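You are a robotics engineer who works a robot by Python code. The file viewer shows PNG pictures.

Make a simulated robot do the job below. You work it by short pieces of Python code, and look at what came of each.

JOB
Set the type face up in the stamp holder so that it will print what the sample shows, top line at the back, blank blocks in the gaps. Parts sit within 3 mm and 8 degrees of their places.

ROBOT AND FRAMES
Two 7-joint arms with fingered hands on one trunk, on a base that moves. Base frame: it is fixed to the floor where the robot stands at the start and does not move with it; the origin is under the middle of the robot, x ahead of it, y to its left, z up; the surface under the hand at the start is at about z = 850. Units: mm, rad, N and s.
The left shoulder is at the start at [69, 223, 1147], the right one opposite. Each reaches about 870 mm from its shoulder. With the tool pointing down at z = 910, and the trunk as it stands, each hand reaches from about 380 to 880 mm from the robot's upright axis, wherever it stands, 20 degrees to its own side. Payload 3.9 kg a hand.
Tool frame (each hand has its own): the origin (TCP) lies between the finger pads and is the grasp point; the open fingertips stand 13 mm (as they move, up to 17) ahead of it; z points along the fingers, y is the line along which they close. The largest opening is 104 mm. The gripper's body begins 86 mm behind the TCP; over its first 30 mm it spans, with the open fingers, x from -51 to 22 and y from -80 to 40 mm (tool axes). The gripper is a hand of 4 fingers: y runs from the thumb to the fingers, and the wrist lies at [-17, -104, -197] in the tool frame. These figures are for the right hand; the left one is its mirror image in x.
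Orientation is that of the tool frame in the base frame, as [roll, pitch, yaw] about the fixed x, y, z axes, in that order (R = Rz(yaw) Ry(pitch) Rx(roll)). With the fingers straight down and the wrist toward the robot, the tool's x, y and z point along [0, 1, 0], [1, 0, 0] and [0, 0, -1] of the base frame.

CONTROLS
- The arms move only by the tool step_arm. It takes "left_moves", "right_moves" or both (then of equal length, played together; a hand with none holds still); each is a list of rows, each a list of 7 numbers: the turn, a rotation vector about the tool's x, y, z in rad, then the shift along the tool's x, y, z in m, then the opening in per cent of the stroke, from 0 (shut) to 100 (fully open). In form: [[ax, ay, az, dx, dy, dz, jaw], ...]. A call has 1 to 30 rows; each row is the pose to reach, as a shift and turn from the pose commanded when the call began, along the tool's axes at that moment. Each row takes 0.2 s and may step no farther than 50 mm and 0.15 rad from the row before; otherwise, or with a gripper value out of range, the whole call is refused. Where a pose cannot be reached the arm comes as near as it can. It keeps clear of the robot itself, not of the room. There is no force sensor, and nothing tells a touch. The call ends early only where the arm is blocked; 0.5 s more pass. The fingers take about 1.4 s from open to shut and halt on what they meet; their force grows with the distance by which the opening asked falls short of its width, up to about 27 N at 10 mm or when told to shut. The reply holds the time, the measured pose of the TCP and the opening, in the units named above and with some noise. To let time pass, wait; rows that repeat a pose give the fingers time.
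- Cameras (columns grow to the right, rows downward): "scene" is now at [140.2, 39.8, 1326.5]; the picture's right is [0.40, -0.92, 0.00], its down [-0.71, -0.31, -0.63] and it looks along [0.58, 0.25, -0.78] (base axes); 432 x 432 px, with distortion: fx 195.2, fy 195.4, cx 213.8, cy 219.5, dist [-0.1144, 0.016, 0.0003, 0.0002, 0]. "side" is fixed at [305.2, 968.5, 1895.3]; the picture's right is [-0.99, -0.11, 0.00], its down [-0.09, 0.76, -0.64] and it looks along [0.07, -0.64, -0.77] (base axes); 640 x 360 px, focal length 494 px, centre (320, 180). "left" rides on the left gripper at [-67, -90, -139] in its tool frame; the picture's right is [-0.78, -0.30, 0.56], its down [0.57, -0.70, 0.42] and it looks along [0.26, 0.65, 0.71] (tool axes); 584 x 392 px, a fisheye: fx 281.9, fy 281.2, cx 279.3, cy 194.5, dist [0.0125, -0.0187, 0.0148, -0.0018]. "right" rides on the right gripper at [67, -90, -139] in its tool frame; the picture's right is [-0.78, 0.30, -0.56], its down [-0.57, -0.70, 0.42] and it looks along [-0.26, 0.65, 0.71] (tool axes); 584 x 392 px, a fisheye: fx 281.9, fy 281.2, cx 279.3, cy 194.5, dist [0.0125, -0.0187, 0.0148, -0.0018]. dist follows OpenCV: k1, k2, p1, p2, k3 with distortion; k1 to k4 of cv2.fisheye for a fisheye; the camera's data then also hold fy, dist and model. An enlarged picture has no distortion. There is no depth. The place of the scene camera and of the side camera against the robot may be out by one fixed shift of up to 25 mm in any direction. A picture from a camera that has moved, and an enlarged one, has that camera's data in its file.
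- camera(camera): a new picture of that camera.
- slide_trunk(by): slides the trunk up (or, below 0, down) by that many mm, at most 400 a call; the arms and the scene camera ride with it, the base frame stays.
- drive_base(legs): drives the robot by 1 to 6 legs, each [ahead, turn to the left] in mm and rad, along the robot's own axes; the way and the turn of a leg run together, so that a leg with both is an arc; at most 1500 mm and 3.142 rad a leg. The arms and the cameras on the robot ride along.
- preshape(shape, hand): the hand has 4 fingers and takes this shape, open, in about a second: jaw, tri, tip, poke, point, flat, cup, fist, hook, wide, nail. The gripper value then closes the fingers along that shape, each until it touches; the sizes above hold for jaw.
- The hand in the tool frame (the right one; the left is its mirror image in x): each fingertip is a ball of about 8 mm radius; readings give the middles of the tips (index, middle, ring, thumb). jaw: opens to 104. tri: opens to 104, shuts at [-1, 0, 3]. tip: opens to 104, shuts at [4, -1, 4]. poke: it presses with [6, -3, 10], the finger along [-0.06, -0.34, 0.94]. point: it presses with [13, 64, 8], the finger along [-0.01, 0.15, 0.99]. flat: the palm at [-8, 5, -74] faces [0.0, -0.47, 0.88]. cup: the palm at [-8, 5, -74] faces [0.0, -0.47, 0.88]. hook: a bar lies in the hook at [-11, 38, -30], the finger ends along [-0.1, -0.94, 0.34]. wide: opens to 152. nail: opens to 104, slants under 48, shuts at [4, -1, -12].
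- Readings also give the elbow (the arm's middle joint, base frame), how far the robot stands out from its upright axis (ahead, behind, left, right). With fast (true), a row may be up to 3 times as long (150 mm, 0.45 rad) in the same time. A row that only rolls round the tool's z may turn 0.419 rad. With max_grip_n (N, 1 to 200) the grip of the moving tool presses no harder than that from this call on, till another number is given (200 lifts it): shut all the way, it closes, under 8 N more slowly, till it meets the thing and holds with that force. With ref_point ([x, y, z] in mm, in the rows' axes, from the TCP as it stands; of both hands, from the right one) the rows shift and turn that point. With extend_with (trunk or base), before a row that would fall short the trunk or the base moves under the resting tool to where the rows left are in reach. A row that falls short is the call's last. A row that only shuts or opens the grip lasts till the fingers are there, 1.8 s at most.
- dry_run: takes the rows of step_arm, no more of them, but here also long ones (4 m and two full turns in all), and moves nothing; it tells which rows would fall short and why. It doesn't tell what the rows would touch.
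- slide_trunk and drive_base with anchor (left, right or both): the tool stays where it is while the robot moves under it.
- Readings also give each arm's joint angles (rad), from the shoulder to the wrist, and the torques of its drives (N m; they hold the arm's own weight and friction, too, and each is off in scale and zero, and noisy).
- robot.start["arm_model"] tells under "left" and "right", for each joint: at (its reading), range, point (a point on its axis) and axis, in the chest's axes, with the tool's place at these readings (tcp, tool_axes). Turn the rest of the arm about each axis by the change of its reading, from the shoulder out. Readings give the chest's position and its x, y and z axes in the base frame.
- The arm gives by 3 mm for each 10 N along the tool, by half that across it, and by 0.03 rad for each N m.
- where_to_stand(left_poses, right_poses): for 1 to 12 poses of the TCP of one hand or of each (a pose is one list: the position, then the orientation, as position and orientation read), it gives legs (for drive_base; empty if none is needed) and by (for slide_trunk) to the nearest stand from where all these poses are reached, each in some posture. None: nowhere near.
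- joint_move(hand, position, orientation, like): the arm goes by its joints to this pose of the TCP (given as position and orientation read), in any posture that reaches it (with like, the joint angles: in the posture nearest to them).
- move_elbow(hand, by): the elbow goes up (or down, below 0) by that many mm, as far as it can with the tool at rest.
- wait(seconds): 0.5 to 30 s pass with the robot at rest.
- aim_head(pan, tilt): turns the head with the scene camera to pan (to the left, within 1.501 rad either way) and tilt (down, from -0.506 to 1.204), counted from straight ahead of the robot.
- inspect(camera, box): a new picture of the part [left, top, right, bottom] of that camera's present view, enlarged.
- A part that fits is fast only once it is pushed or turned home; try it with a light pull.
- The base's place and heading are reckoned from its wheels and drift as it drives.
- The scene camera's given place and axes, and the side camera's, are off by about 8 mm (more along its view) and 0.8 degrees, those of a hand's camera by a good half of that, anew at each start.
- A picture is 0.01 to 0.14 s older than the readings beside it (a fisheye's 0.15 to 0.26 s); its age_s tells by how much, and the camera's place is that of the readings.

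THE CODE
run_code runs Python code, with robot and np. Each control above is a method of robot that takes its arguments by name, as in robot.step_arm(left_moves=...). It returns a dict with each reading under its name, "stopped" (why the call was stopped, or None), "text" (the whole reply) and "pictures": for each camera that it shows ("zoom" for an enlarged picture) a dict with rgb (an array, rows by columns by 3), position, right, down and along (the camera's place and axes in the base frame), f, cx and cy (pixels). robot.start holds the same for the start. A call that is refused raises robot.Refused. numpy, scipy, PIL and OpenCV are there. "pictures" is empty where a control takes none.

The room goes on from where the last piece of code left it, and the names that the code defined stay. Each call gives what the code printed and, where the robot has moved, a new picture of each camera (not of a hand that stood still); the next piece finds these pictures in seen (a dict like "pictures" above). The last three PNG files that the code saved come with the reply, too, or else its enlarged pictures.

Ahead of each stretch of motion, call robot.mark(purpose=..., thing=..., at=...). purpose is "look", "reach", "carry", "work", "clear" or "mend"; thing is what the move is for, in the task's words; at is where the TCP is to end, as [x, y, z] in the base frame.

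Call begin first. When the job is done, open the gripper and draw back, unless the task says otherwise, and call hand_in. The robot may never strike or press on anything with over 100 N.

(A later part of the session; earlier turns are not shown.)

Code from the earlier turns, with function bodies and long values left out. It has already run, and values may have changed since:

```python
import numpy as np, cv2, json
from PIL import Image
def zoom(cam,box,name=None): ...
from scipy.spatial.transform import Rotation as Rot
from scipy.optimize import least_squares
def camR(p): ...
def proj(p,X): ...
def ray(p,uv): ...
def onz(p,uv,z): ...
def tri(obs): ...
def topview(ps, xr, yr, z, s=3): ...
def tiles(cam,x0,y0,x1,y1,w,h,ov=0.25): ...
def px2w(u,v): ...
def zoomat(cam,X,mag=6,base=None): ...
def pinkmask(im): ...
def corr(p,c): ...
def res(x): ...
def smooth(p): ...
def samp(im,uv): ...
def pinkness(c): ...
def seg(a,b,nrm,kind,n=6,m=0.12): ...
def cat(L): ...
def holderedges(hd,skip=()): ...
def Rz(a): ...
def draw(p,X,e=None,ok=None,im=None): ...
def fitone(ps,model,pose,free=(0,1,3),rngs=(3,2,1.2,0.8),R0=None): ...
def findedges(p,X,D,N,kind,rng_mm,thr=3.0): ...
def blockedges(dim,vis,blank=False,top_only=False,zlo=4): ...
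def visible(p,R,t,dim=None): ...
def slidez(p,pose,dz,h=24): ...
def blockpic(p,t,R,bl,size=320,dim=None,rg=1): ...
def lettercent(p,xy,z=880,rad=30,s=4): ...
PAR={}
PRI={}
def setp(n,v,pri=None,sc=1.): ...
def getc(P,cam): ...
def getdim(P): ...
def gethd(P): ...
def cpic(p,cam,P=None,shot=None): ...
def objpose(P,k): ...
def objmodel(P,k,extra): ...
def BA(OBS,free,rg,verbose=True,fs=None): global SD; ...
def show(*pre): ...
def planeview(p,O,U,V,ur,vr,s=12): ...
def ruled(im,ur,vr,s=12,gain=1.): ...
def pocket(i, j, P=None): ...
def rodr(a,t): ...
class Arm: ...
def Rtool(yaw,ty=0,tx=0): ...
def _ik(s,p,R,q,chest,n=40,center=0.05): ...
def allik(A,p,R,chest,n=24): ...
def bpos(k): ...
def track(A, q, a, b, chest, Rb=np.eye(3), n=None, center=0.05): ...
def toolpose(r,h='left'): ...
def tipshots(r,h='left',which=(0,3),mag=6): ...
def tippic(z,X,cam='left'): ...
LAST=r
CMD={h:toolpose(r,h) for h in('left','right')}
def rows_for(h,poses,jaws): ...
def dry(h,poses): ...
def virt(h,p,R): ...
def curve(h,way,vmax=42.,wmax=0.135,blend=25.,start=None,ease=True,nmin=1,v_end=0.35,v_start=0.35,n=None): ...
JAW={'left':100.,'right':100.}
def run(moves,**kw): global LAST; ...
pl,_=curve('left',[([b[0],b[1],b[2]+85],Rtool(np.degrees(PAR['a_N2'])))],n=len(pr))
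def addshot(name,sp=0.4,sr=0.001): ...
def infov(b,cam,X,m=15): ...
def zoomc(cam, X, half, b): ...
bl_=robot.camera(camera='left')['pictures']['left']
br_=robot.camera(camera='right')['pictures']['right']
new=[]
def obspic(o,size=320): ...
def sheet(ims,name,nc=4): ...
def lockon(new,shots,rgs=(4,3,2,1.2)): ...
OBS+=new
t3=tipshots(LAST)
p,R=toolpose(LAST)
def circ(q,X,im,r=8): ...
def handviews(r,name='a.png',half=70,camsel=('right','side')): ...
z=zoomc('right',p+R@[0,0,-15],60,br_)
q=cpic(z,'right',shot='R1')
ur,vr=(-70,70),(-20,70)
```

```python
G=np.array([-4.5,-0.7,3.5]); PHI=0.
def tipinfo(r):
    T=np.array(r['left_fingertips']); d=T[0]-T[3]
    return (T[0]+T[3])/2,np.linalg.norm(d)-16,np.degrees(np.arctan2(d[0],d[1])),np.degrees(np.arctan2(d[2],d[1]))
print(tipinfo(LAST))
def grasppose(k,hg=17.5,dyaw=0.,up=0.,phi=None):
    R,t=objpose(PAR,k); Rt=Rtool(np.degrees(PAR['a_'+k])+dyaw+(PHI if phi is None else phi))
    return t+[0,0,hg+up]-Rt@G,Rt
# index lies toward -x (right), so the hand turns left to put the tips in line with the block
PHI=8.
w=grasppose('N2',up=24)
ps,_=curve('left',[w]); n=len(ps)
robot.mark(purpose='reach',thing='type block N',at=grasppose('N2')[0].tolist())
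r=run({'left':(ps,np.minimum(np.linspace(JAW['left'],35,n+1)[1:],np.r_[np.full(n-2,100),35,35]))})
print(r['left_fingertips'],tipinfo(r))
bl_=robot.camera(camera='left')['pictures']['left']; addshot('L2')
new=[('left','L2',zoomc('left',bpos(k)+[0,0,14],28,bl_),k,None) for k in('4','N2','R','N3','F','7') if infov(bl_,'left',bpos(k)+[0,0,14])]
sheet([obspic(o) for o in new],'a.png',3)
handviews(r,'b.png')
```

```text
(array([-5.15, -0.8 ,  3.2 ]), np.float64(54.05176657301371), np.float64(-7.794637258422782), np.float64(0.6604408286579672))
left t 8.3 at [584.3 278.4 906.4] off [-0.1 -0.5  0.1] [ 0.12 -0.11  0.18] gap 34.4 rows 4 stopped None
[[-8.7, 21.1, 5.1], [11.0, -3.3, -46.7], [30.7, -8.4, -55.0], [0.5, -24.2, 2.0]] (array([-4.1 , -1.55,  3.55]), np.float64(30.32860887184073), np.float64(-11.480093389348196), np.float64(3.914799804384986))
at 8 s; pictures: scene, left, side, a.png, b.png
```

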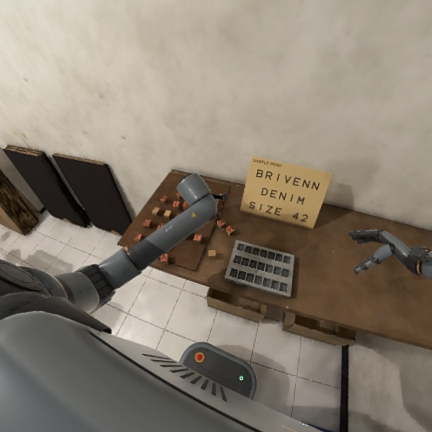

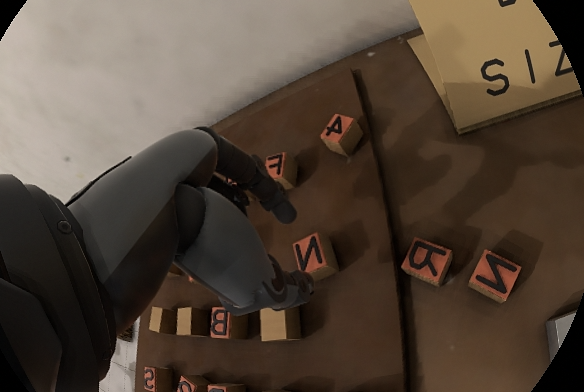

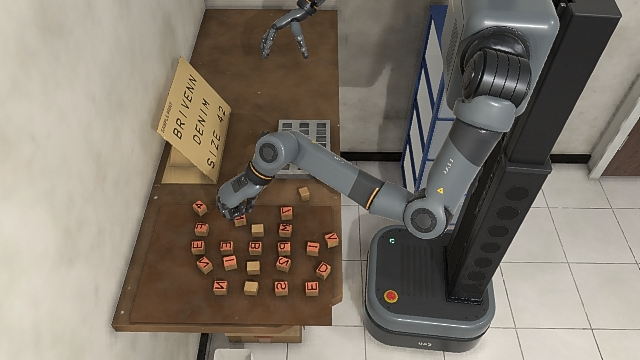

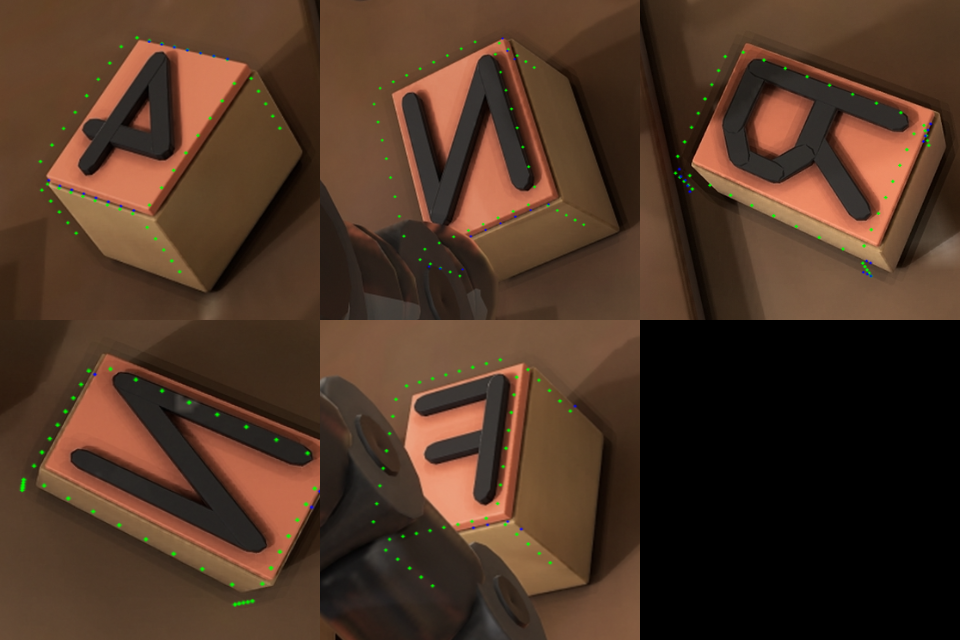

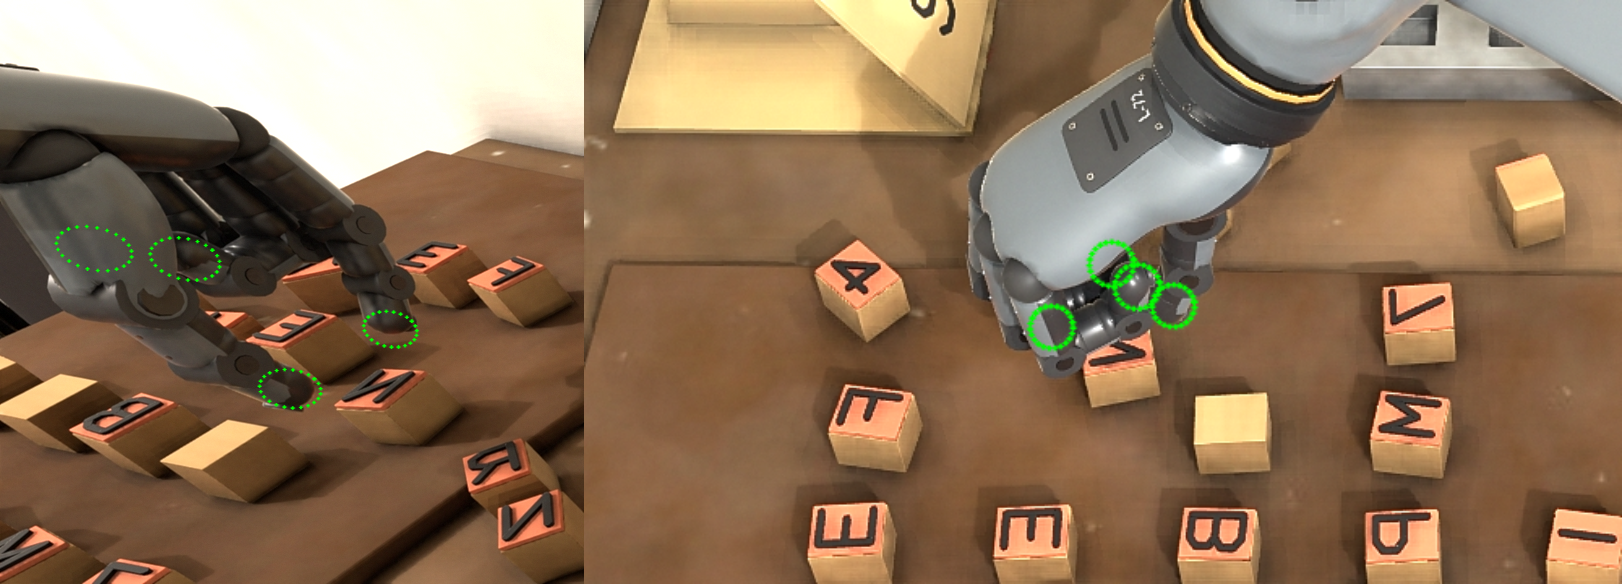

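```python
print(bl_['position'],bl_['age_s'])
b2=robot.camera(camera='left'); print(b2['time'],b2['pictures']['left']['position'],b2['pictures']['left']['age_s'],b2['left_position'] if 'left_position' in b2 else None)
lockon(new,['L2']); show('s_L2')
r=robot.wait(seconds=0.5); LAST=r; print(r['time'],r['left_position'],r['left_orientation'],r['left_fingertips'],r['left_finger_gap'],tipinfo(r))
bl_=robot.camera(camera='left')['pictures']['left']; addshot('L3'); print(bl_['position'],bl_['age_s'])
new=[('left','L3',zoomc('left',bpos(k)+[0,0,14],28,bl_),k,None) for k in('4','N2','R','N3','F','7') if infov(bl_,'left',bpos(k)+[0,0,14])]
sheet([obspic(o) for o in new],'a.png',3)
lockon(new,['L3']); show('s_L3')
```

```text
[ 536.6  176.3 1046.3] 0.225
Traceback (most recent call last):
  File "code29", line 3, in <module>
    b2=robot.camera(camera='left'); print(b2['time'],b2['pictures']['left']['position'],b2['pictures']['left']['age_s'],b2['left_position'] if 'left_position' in b2 else None)
                                          ~~^^^^^^^^
KeyError: 'time'
at 8 s; pictures: none, as the robot has not moved
```

```python
print(b2['text'],b2['pictures']['left']['position'],b2['pictures']['left']['age_s'],np.abs(b2['pictures']['left']['rgb'].astype(float)-bl_['rgb']).mean())
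lockon(new,['L2']); show('s_L2')
r=robot.wait(seconds=0.5); LAST=r; print(r['time'],r['left_position'],r['left_orientation'],r['left_fingertips'],r['left_finger_gap'],tipinfo(r))
bl_=robot.camera(camera='left')['pictures']['left']; addshot('L3'); print(bl_['position'],bl_['age_s'])
new=[('left','L3',zoomc('left',bpos(k)+[0,0,14],28,bl_),k,None) for k in('4','N2','R','N3','F','7') if infov(bl_,'left',bpos(k)+[0,0,14])]
sheet([obspic(o) for o in new],'a.png',3)
lockon(new,['L3']); show('s_L3')
```

```text
taken [ 536.6  176.3 1046.3] 0.225 8.808941384773087
1.2 {('left', 'L2'): (0.089, 206)}
{'s_L2_0': (-3.18, 0.58), 's_L2_1': (0.6, 0.487), 's_L2_2': (-1.01, 0.177), 's_L2_3': (0.0045, 0.002), 's_L2_4': (0.0028, 0.003), 's_L2_5': (0.0096, 0.002)}
8.8 [584.6, 278.3, 906.3] [3.14, -0.002, 2.052] [[-8.8, 26.1, 4.3], [11.1, -3.6, -46.0], [29.8, -6.6, -54.2], [0.6, -27.1, 3.1]] 35.4 (array([-4.1, -0.5,  3.7]), np.float64(38.03739445976277), np.float64(-10.020267122615417), np.float64(1.2921668862499316))
[ 536.7  176.3 1046.1] 0.235
1.2 {('left', 'L3'): (0.104, 205)}
{'s_L3_0': (-1.61, 0.572), 's_L3_1': (-0.32, 0.49), 's_L3_2': (-0.76, 0.169), 's_L3_3': (0.0001, 0.002), 's_L3_4': (-0.0, 0.003), 's_L3_5': (0.0015, 0.002)}
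at 9 s; pictures: scene, side, a.png
```

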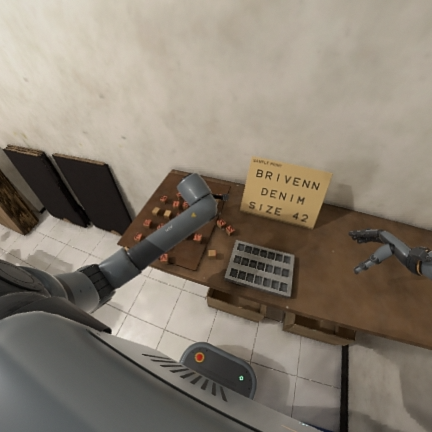

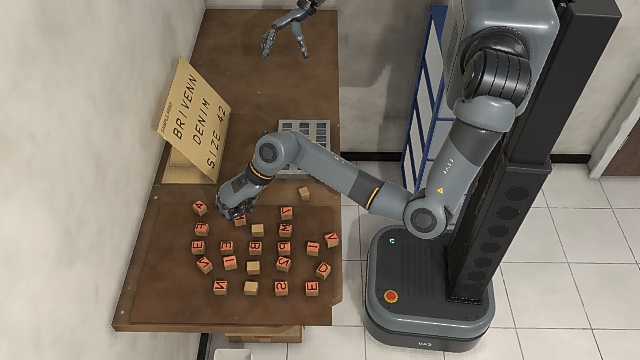

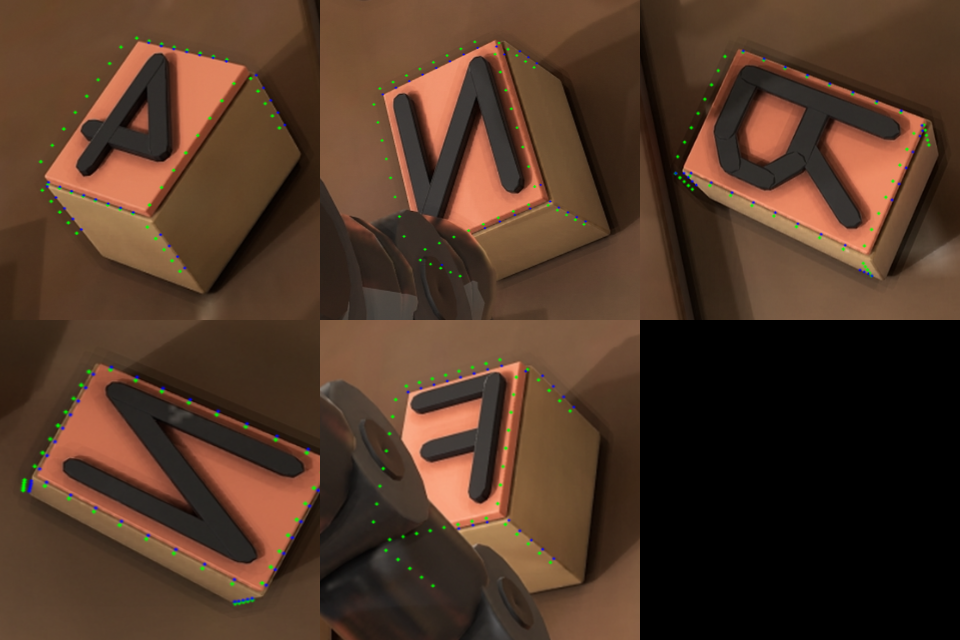

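```python
for s_ in('L1','R1'):
    for i in range(6): PRI[f's_{s_}_{i}']=(0,2. if i<3 else 0.006)
OBS+=new
br_=robot.camera(camera='right')['pictures']['right']; addshot('R2'); new=[]
for ij in((0,1),(2,1),(0,5),(2,5),(1,3)): new.append(('right','R2',zoomc('right',pocket(*ij),55,br_),'H',None))
for k in('R','N3','4','N2'): new.append(('right','R2',zoomc('right',bpos(k)+[0,0,14],30,br_),k,None))
lockon(new,['R2']); show('s_R2'); OBS+=new
for rg in(1.0,0.7): BA(OBS,lambda n:n!='d_h' and not n.startswith('s_L2'),rg)
show('c_left','c_right');show('s_');show('d_','z');show('h_','H')
t3=tipshots(LAST)
Image.fromarray(np.hstack([tippic(z,X) for z,X,i in t3])).save('a.png')
p,R=toolpose(LAST)
z=zoomc('right',p+R@[0,0,-5],60,br_); q=cpic(z,'right',shot='R2'); ur,vr=(-60,60),(-45,50)
im=planeview(q,p+R@[-4,0,0],R[:,1],-R[:,2],ur,vr,8); Image.fromarray(ruled(im,ur,vr,8,1.6)).save('b.png')
Rb,tb=objpose(PAR,'N2'); print((np.array(LAST['left_fingertips'])@R.T+p-tb)@Rb)
```

```text
1.2 {('right', 'R2'): (0.086, 1367)}
{'s_R2_0': (-0.58, 0.149), 's_R2_1': (-0.25, 0.168), 's_R2_2': (-0.1923, 0.189), 's_R2_3': (-0.0003, 0.0), 's_R2_4': (0.0008, 0.0), 's_R2_5': (-0.0018, 0.0)}
1.0 {('left', 'L0'): (0.065, 1858), ('right', 'R0'): (0.067, 1269), ('side', None): (0.096, 1551), ('scene', None): (0.078, 1879), ('left', 'L1'): (0.066, 314), ('right', 'R1'): (0.076, 1326), ('left', 'L3'): (0.091, 206), ('right', 'R2'): (0.079, 1368)}
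0.7 {('left', 'L0'): (0.063, 1860), ('right', 'R0'): (0.065, 1266), ('side', None): (0.093, 1551), ('scene', None): (0.078, 1880), ('left', 'L1'): (0.061, 314), ('right', 'R1'): (0.073, 1325), ('left', 'L3'): (0.087, 206), ('right', 'R2'): (0.075, 1368)}
{'c_left_0': (-5.47, 0.913), 'c_left_1': (-0.32, 1.098), 'c_left_2': (-5.53, 1.225), 'c_left_3': (-0.0014, 0.001), 'c_left_4': (0.0, 0.001), 'c_left_5': (-0.0006, 0.001), 'c_right_0': (0.8, 1.092), 'c_right_1': (-3.89, 1.109), 'c_right_2': (2.12, 1.38), 'c_right_3': (-0.0028, 0.001), 'c_right_4': (-0.0022, 0.001), 'c_right_5': (0.0048, 0.001)}
{'s_L0_0': (0.1032, 0.368), 's_L0_1': (-0.1573, 0.347), 's_L0_2': (0.0013, 0.367), 's_L0_3': (-0.0001, 0.001), 's_L0_4': (0.0003, 0.001), 's_L0_5': (-0.0003, 0.001), 's_R0_0': (-0.23, 0.38), 's_R0_1': (-0.27, 0.36), 's_R0_2': (0.0828, 0.352), 's_R0_3': (0.0002, 0.001), 's_R0_4': (-0.0005, 0.001), 's_R0_5': (0.0013, 0.001), 's_L1_0': (1.33, 0.551), 's_L1_1': (0.98, 0.627), 's_L1_2': (0.53, 0.394), 's_L1_3': (-0.0018, 0.002), 's_L1_4': (-0.001, 0.002), 's_L1_5': (-0.0004, 0.002), 's_R1_0': (1.1, 0.431), 's_R1_1': (0.5, 0.43), 's_R1_2': (0.31, 0.432), 's_R1_3': (-0.0005, 0.001), 's_R1_4': (-0.0005, 0.001), 's_R1_5': (-0.0001, 0.001), 's_L2_0': (-3.18, 0.0), 's_L2_1': (0.6, 0.0), 's_L2_2': (-1.01, 0.0), 's_L2_3': (0.0045, 0.0), 's_L2_4': (0.0028, 0.0), 's_L2_5': (0.0096, 0.0), 's_L3_0': (-0.3, 0.363), 's_L3_1': (0.1102, 0.349), 's_L3_2': (-0.164, 0.356), 's_L3_3': (0.0001, 0.001), 's_L3_4': (-0.0003, 0.001), 's_L3_5': (0.0003, 0.001), 's_R2_0': (0.2, 0.377), 's_R2_1': (0.1481, 0.36), 's_R2_2': (-0.041, 0.354), 's_R2_3': (-0.0003, 0.001), 's_R2_4': (0.0004, 0.001), 's_R2_5': (-0.0011, 0.001)}
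{'zboard': (860.62, 0.96), 'ztable': (851.56, 0.957), 'd_l': (26.82, 0.05), 'd_w': (21.8, 0.045), 'd_h': (22.0, 0.0), 'd_t': (2.35, 0.085), 'd_ins': (0.43, 0.024), 'd_hb': (21.63, 0.089)}
{'h_pl': (28.33, 0.047), 'h_pw': (23.35, 0.046), 'h_px': (49.96, 0.074), 'h_py': (26.95, 0.041), 'h_ol': (149.61, 0.221), 'h_ow': (209.52, 0.317), 'Hx': (463.23, 1.322), 'Hy': (4.06, 0.892), 'Hz': (872.25, 0.95), 'Ha': (0.1036, 0.001)}
[[ 26.472  -0.887  41.405]
 [ -5.88   14.352  91.698]
 [-11.589  32.396  99.93 ]
 [-27.532   0.642  42.539]]
at 9 s; pictures: a.png, b.png
```

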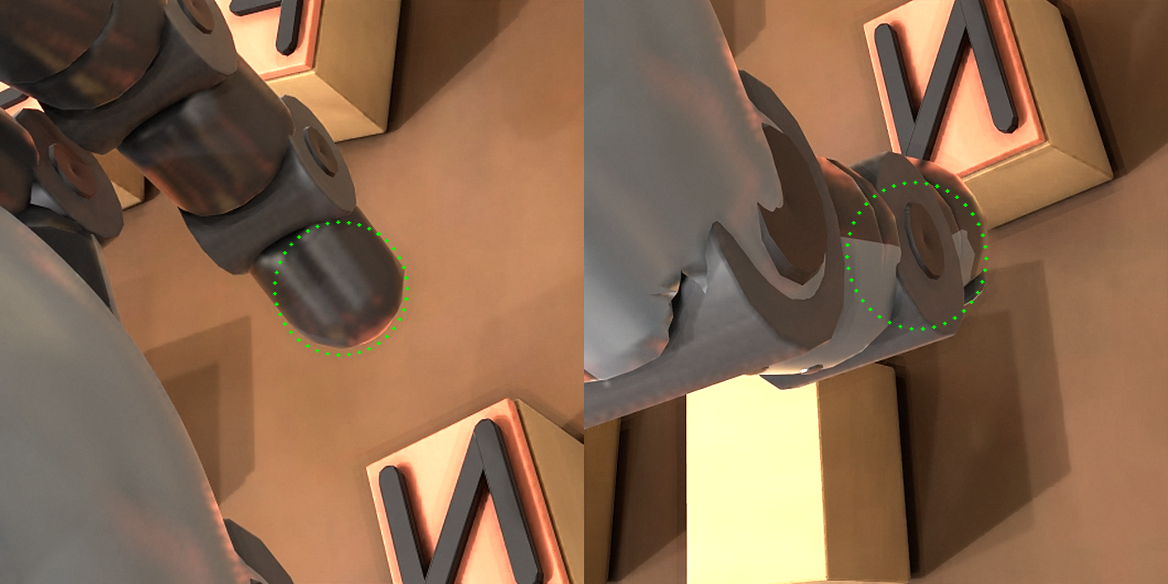

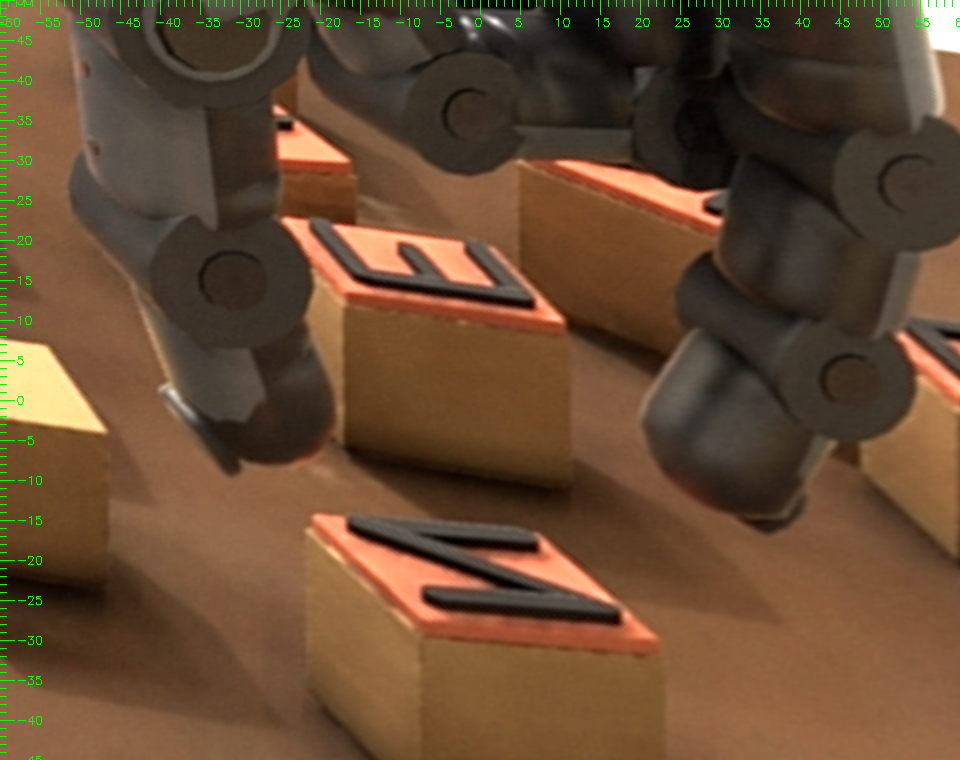

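```python
PHI=10.5; G=np.array([-4.1,-0.5,3.7])
w=grasppose('N2'); ps,_=curve('left',[w],vmax=20); print(len(ps))
r=run({'left':(ps+[ps[-1]],[35]*len(ps)+[0])},max_grip_n=8)
print(r['left_fingertips'],tipinfo(r))
r=robot.wait(seconds=0.5); LAST=r; print(r['left_position'],r['left_finger_gap'],r['left_fingertips'],tipinfo(r))
bl_=robot.camera(camera='left')['pictures']['left']
z1=zoomc('left',bpos('N2')+[0,0,14],30,bl_); z2=zoomc('right',bpos('N2')+[0,0,20],45,br_)
R,t=objpose(PAR,'N2')
Image.fromarray(np.hstack([blockpic(cpic(z1,'left'),t,R,False,584,getdim(PAR)),np.clip(z2['rgb']*1.5,0,255).astype(np.uint8)])).save('a.png')
```

```text
3
left t 11.0 at [585.1 280.3 881.3] off [ 0.2  1.8 -0.5] [ 0.12  0.03 -0.16] gap 24.8 rows 4 stopped None
[[-8.6, 16.8, 3.6], [11.2, -2.7, -50.1], [30.2, -7.5, -59.4], [1.0, -21.1, 1.9]] (array([-3.8 , -2.15,  2.75]), np.float64(23.133872795827408), np.float64(-14.213959335702308), np.float64(2.5682738885122514))
[585.1, 280.3, 881.3] 22.8 [[-8.6, 16.8, 3.6], [10.3, -2.5, -55.1], [29.6, -5.8, -61.4], [1.0, -21.1, 1.9]] (array([-3.8 , -2.15,  2.75]), np.float64(23.133872795827408), np.float64(-14.213959335702308), np.float64(2.5682738885122514))
at 11 s; pictures: scene, left, side, a.png
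```

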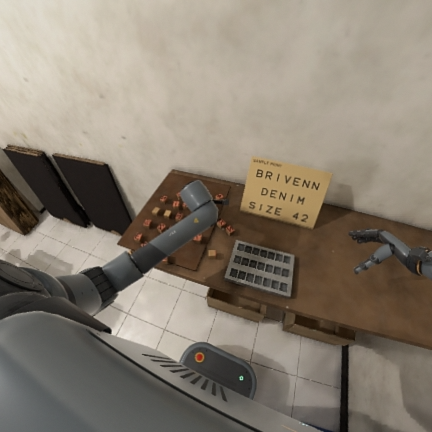

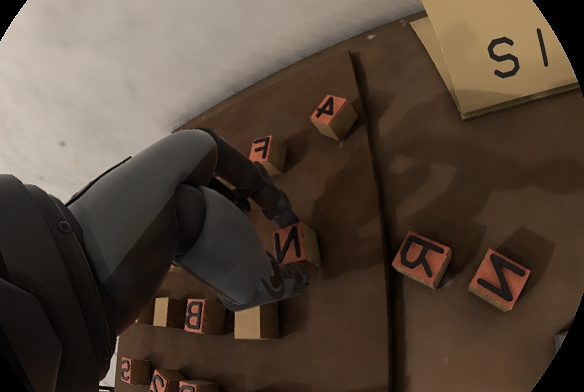

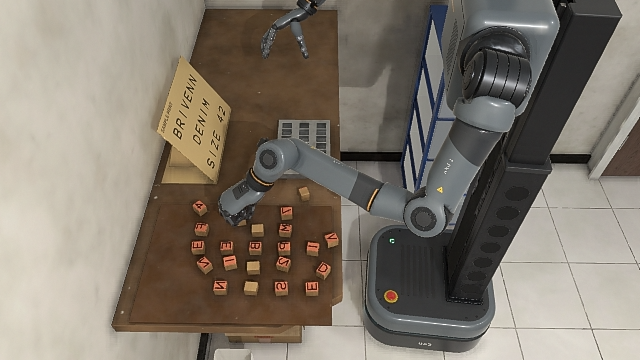

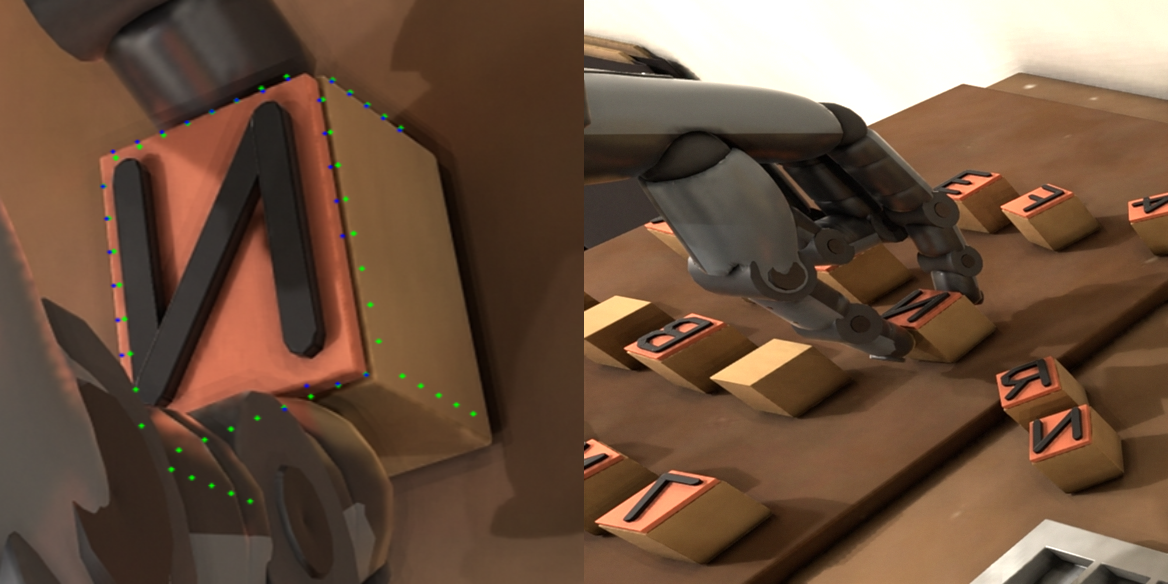

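```python
def blockedges2(dim,vis,blank,foot=True,zlo=2.5):
    l,w=dim['l']/2,dim['w']/2; h=dim['hb'] if blank else dim['h']
    L=[blockedges(dim,vis,blank,True)]
    if blank: L[0][3][:]=0
    for sx,ix in((1,0),(-1,1)):
        for sy,iy in((1,2),(-1,3)):
            if vis[ix] or vis[iy]:
                nrm=(sx*vis[iy],sy*vis[ix],0) if vis[ix]!=vis[iy] else (sx,-sy,0)
                L.append(seg((sx*l,sy*w,zlo),(sx*l,sy*w,h),nrm,0,7,0.08))
    if foot:
        for j,(p0,p1) in enumerate((((l,-w),(l,w)),((-l,-w),(-l,w)),((-l,w),(l,w)),((-l,-w),(l,-w)))):
            if vis[j]: L.append(seg((*p0,1.5),(*p1,1.5),(0,0,-1),0,8,0.08))
    return cat(L)
def fingermask(q,X,r):
    # True where the sight line to X is clear of the left thumb and index
    if r is None: return np.ones(len(X),bool)
    p,R=toolpose(r); T=np.array(r['left_fingertips']); S=[]
    for i,sl in((0,0.62),(3,-0.33)):
        for s,rad in((0,8.6),(6,9.5),(13,11.5),(22,11.5),(32,12),(45,15)):
            S.append((p+R@(T[i]+[0,sl*min(s,32),-s]),rad))
    d=X-q['position']; L=np.linalg.norm(d,axis=1); d=d/L[:,None]; ok=np.ones(len(X),bool)
    for c,rad in S:
        v=c-q['position']; a=d@v; ok&=~((np.linalg.norm(v-a[:,None]*d,axis=1)<rad)&(a<L))
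    return ok
def fit6(views,R,t,blank,r=None,rgs=(3,2,1.2,0.7,0.6),sp=2.,sr=0.08,foot=True,zlo=2.5):
    dim=getdim(PAR); x=np.zeros(6); c0=np.array([0,0,15.])
    def pose(x):
        R2=R@Rot.from_rotvec(x[3:]).as_matrix(); return R2,t+R@c0+x[:3]-R2@c0
    for rg in rgs:
        R2,t2=pose(x); M=[]
        for q in views:
            X,D,N,K=blockedges2(dim,visible(q,R2,t2),blank,foot,zlo); Xw=X@R2.T+t2
            ok,e,n,sc=findedges(q,Xw,D@R2.T,N@R2.T,K,rg,3); ok&=fingermask(q,Xw,r); M.append((q,X[ok],e[ok],n[ok],sc[ok]))
        fs=max(0.12,rg/5)
        def f(x):
            R2,t2=pose(x); e_=np.concatenate([((proj(q,X@R2.T+t2)-e)*n).sum(1)/sc for q,X,e,n,sc in M])
            return np.r_[np.sign(e_)*fs*np.sqrt(np.log1p((e_/fs)**2))/0.25,x[:3]/sp,x[3:]/sr]
        s=least_squares(f,x,x_scale=[1]*3+[.05]*3); x=s.x
    R2,t2=pose(x); ims=[]; q_=[]
    for q,X,e,n,sc in M:
        e_=((proj(q,X@R2.T+t2)-e)*n).sum(1)/sc; q_.append((int((np.abs(e_)<0.25).sum()),len(e_)))
        im=draw(q,blockedges2(dim,visible(q,R2,t2),blank,foot,zlo)[0]@R2.T+t2,e,np.ones(len(e),bool),im=np.clip(q['rgb']*1.25,0,255).astype(np.uint8)); ims.append(cv2.resize(im,(480,480)))
    return R2,t2,q_,ims
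Rb,tb=objpose(PAR,'N2')
R2,t2,q_,ims=fit6([cpic(z1,'left'),cpic(z2,'right',shot='R2')],Rb,tb,False,LAST)
print(q_,(t2-tb).round(2),np.degrees(Rot.from_matrix(R2@Rb.T).as_rotvec()).round(2))
R3,t3_,q_,_=fit6([cpic(z1,'left')],Rb,tb,False,LAST)
print(q_,(t3_-tb).round(2),np.degrees(Rot.from_matrix(R3@Rb.T).as_rotvec()).round(2))
Image.fromarray(np.hstack(ims)).save('a.png')
p,R=toolpose(LAST); INH=(R.T@R2,R.T@(t2-p)); print(INH)
def toolfor(Rw,tw,inh=None):
    Ri,ti=inh or INH; R=Rw@Ri.T; return tw-R@ti,R
RH,tH=objpose(PAR,'H')
w=toolfor(RH,pocket(0,6)+[0,0,5]); p0,R0=CMD['left']
ps,u=curve('left',[(p0+[0,0,48],R0),(w[0]+[0,0,38],w[1]),w],blend=18); print(len(ps),dry('left',ps)); print(np.array([a for a,b in ps]).round())
```

```text
[(46, 48), (31, 45)] [-0.18  0.64  0.08] [-0.48  0.31 -3.4 ]
[(48, 48)] [-0.06  0.81 -0.35] [-0.81  0.49 -3.33]
(array([[-0.238,  0.971,  0.006],
       [ 0.971,  0.238,  0.01 ],
       [ 0.008,  0.008, -1.   ]]), array([-4.937, -1.363, 20.592]))
9 every row is in reach
left fingertips at the last pose, as now bent (base frame): [[523.0, 93.0, 894.0], [498.0, 104.0, 952.0], [488.0, 120.0, 960.0], [485.0, 89.0, 895.0]]
[[585. 279. 897.]
 [583. 275. 924.]
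 [568. 240. 931.]
 [552. 203. 932.]
 [535. 165. 934.]
 [519. 129. 935.]
 [506.  99. 932.]
 [504.  95. 911.]
 [504.  95. 898.]]
at 11 s; pictures: scene, side, a.png
```

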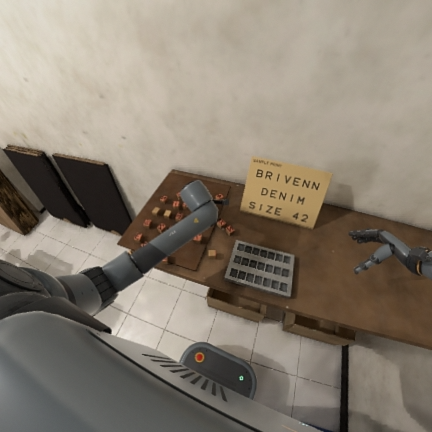

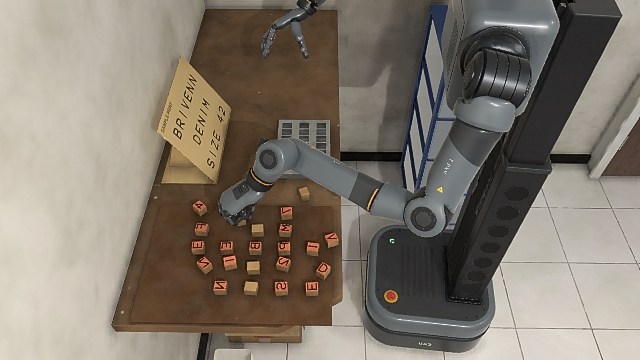

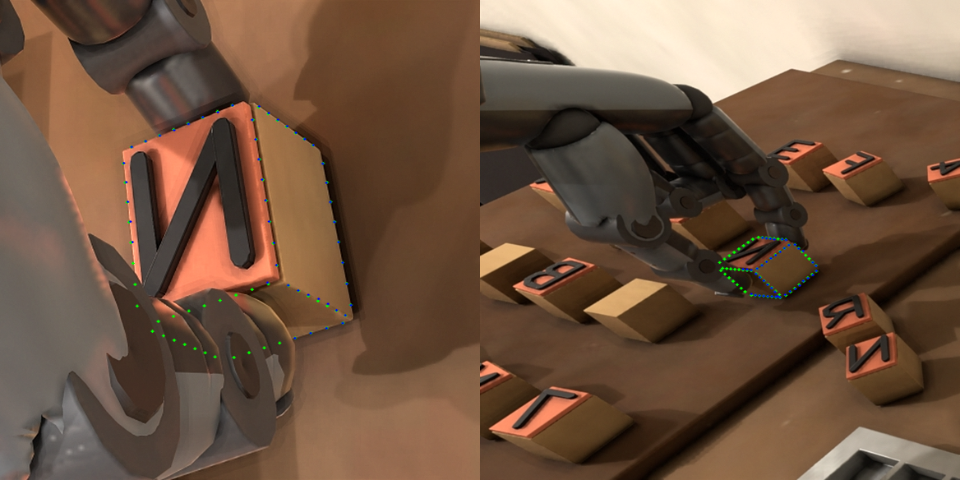

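```python
PHI=13.8; G=np.array([-4.5,-1.4,3.0])
PLACED={}; NS=[10]
def settle():
    global LAST
    LAST=robot.wait(seconds=0.5); return LAST
def holderlock(cam,ij,b,shot,half=60):
    # the camera's pose against the holder, from the rims that are in plain sight
    z=zoomc(cam,pocket(*ij),half,b); return z
def blockedview(q,X,boxes):
    ok=np.ones(len(X),bool)
    for R,t,h in boxes:
        o=(q['position']-t)@R; d=(X-q['position'])@R; lo=np.array([-14.6,-12.1,-1]); hi=np.array([14.6,12.1,h+1])
        with np.errstate(all='ignore'):
            a=(lo-o)/d; b=(hi-o)/d
        t0=np.minimum(a,b).max(1); t1=np.maximum(a,b).min(1); ok&=~((t0<t1)&(t0<1.0))
    return ok
def placedboxes():
    RH,tH=objpose(PAR,'H'); return [(RH,pocket(*ij)-[0,0,9],26) for ij in PLACED]
def lockholder(zs,cam,boxes,r,shot=None,rgs=(2,1,0.6),sp=0.7,sr=0.0015):
    RH,tH=objpose(PAR,'H'); X,D,N,K=holderedges(gethd(PAR)); X=X@RH.T+tH; D=D@RH.T; N=N@RH.T
    base=[cpic(z,cam,shot=shot) for z in zs]; x=np.zeros(6)
    for rg in rgs:
        M=[]
        for b in base:
            q=corr(b,x); ok,e,n,sc=findedges(q,X,D,N,K,rg,4); ok&=blockedview(q,X,boxes)&fingermask(q,X,r); M.append((b,X[ok],e[ok],n[ok],sc[ok]))
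        fs=max(0.12,rg/5)
        def er(x): return np.concatenate([((proj(corr(b,x),X_)-e)*n).sum(1)/sc for b,X_,e,n,sc in M])
        def f(x):
            e_=er(x); return np.r_[np.sign(e_)*fs*np.sqrt(np.log1p((e_/fs)**2))/0.3,x[:3]/sp,x[3:]/sr]
        x=least_squares(f,x,x_scale=[1]*3+[.005]*3).x
    e_=er(x); return x,(int((np.abs(e_)<0.25).sum()),len(e_))
def measure(ij,blank,useright=True,name='a.png',zlo=2.5,foot=True):
    global INH,MEAS
    r=LAST; p,R=toolpose(r); Rb,tb=R@INH[0],p+R@INH[1]
    bl=robot.camera(camera='left')['pictures']['left']
    zb=zoomc('left',tb+Rb@[0,0,12],28,bl); zh=zoomc('left',pocket(*ij),70,bl)
    x,qh=lockholder([zh],'left',placedboxes()+[(Rb,tb,26)],r)
    views=[corr(cpic(zb,'left'),x)]
    if useright:
        br=robot.camera(camera='right')['pictures']['right']; zr=zoomc('right',tb+Rb@[0,0,10],36,br); views.append(cpic(zr,'right',shot='R2'))
    R2,t2,q_,ims=fit6(views,Rb,tb,blank,r,zlo=zlo,foot=foot)
    RH,tH=objpose(PAR,'H'); d=(t2-pocket(*ij))@RH; Rrel=RH.T@R2
    if Rrel[0,0]<0: Rrel=Rrel@Rz(np.pi)
    a=np.degrees(Rot.from_matrix(Rrel).as_rotvec())
    print('lock',x[:3].round(2),(x[3:]*1000).round(1),qh,'fit',q_,'moved in hand',((t2-tb)@R).round(1),'| foot vs pocket',d.round(2),'deg',a.round(1))
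    im=draw(corr(cpic(zh,'left'),x),holderedges(gethd(PAR))[0]@RH.T+tH); ims.append(cv2.resize(im,(480,480)))
    Image.fromarray(np.hstack(ims)).save(name)
    INH=(R.T@R2,R.T@(t2-p)); MEAS=(R2,t2,zh,zb,x)
    return d,a
robot.mark(purpose='carry',thing='type block N',at=(w[0]-[0,0,12]).tolist())
r=run({'left':(ps,[0]*len(ps))}); settle()
print(LAST['left_position'],LAST['left_joint angles'],LAST['left_finger_gap'])
d,a=measure((0,6),False)
```

```text
left t 13.9 at [504.7  95.5 898.1] off [0.7 0.9 0.2] [ 0.07  0.08 -0.02] gap 22.9 rows 9 stopped None
[504.7, 95.8, 898.1] [0.126, 0.281, -0.745, 1.857, -0.309, -1.484, 1.148] 22.9
lock [ 0.37  0.96 -0.77] [-1.   0.6  0.1] (114, 131) fit [(44, 47), (44, 49)] moved in hand [1.4 0.  1.5] | foot vs pocket [0.5  2.53 3.71] deg [-0.2  0.2  1.8]
at 14 s; pictures: scene, left, side, a.png
```

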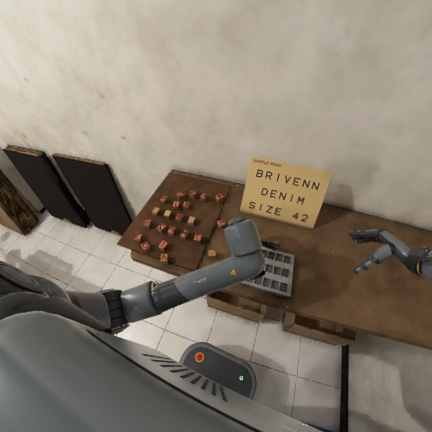

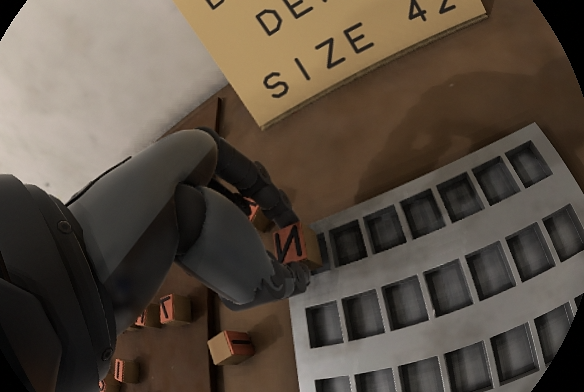

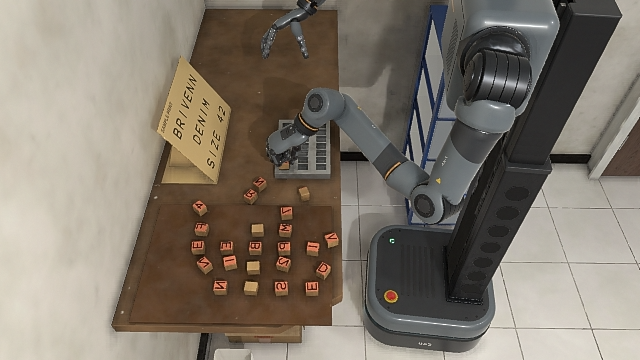

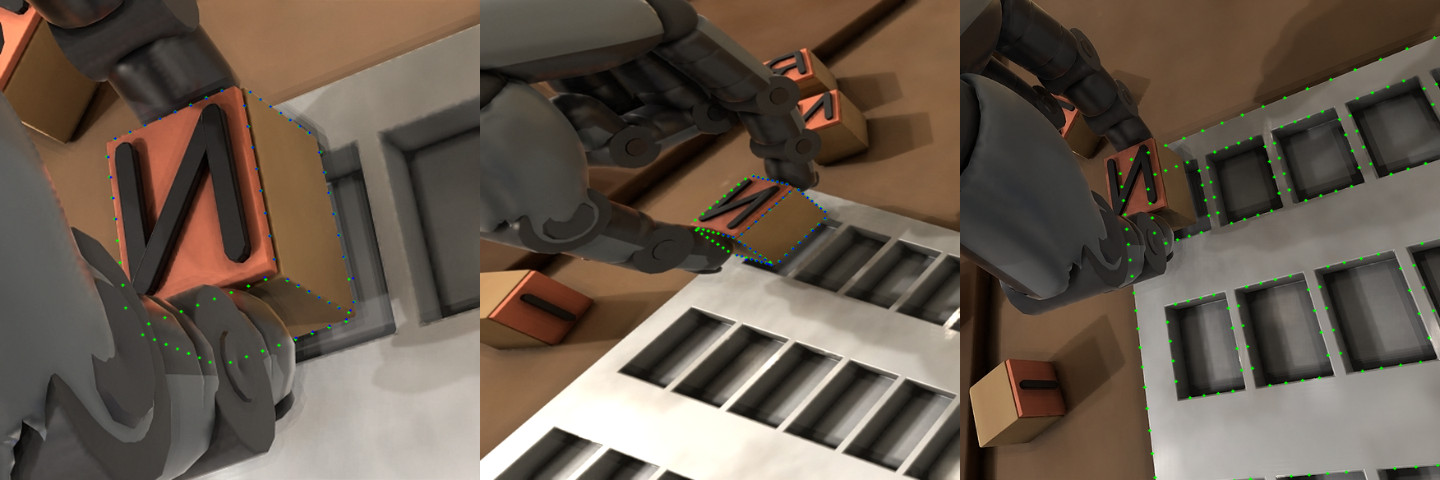

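```python
def corrected(ij,zf,flip=False):
    # commanded pose that takes the measured block to the pocket's axis with its foot at zf over the rim
    R2,t2=MEAS[:2]; RH,tH=objpose(PAR,'H'); Rw=RH if (RH.T@R2)[0,0]>0 else RH@Rz(np.pi)
    dR=Rw@R2.T; p0,R0=CMD['left']; pm,_=toolpose(LAST)
    return p0+(pocket(*ij)+[0,0,zf]+dR@(pm-t2)-pm),dR@R0
w=corrected((0,6),1.5); pm0=toolpose(LAST)[0]; print(w[0]-CMD['left'][0])
r=run({'left':([w],[0])}); settle(); print(toolpose(LAST)[0]-pm0)
d,a=measure((0,6),False)
```

```text
[-0.17  -2.659 -2.199]
left t 15.1 at [504.3  92.7 895.3] off [ 0.4  0.8 -0.4] [-0.06 -0.12  0.06] gap 22.9 rows 1 stopped None
[-0.3 -3.  -2.6]
lock [0.25 0.26 0.15] [-0.4  0.2  0. ] (107, 122) fit [(42, 46), (40, 48)] moved in hand [-0.6  0.3 -0.7] | foot vs pocket [ 0.35 -0.89  1.85] deg [-0.4 -0.2 -0.1]
at 16 s; pictures: scene, left, side, a.png
```

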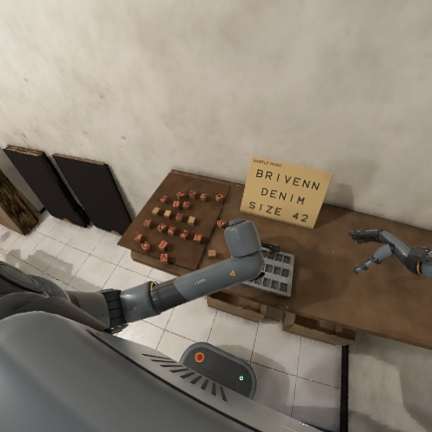

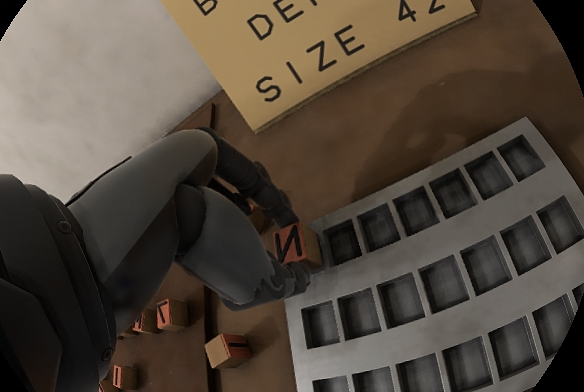

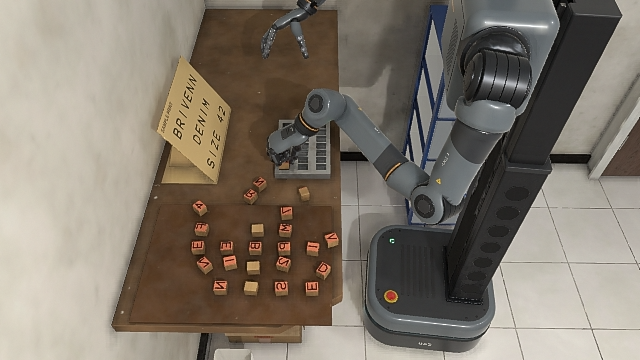

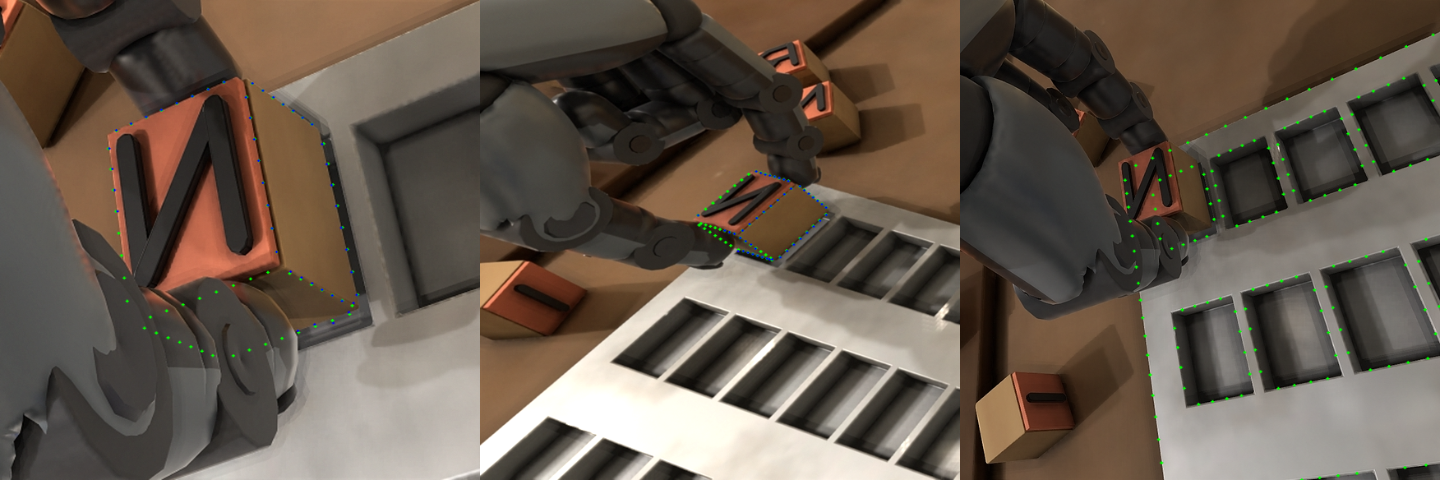

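```python
w=corrected((0,6),-7.5); p0=CMD['left'][0]
mid=np.array([w[0][0],w[0][1],p0[2]-3])
r=run({'left':([(mid,w[1]),w],[0,0])}); settle()
d,a=measure((0,6),False,zlo=10,foot=False)
p,R=toolpose(LAST); RH,tH=objpose(PAR,'H'); print((np.array(LAST['left_fingertips'])@R.T+p-pocket(0,6))@RH)
br_=robot.camera(camera='right')['pictures']['right']
z=zoomc('right',pocket(0,6)+[0,0,15],55,br_); q=cpic(z,'right',shot='R2'); ur,vr=(-60,60),(-10,65)
Image.fromarray(ruled(planeview(q,pocket(0,6),RH[:,0],[0,0,1],ur,vr,8),ur,vr,8,1.4)).save('b.png')
```

```text
left t 16.4 at [503.8  91.7 887.4] off [ 0.3 -0.9  1. ] [ 0.01 -0.21 -0.04] gap 22.8 rows 2 stopped None
lock [0.41 0.22 0.36] [-0.4  0.2 -0.1] (99, 116) fit [(33, 34), (32, 33)] moved in hand [ 1.  -0.3  0.9] | foot vs pocket [-0.76 -0.78 -7.49] deg [-0.3  0.1  0.1]
[[ 17.822  -2.737  11.358]
 [ -5.752  11.095  71.873]
 [-11.673  28.708  80.839]
 [-20.884  -2.101  13.047]]
at 17 s; pictures: scene, left, side, a.png, b.png
```

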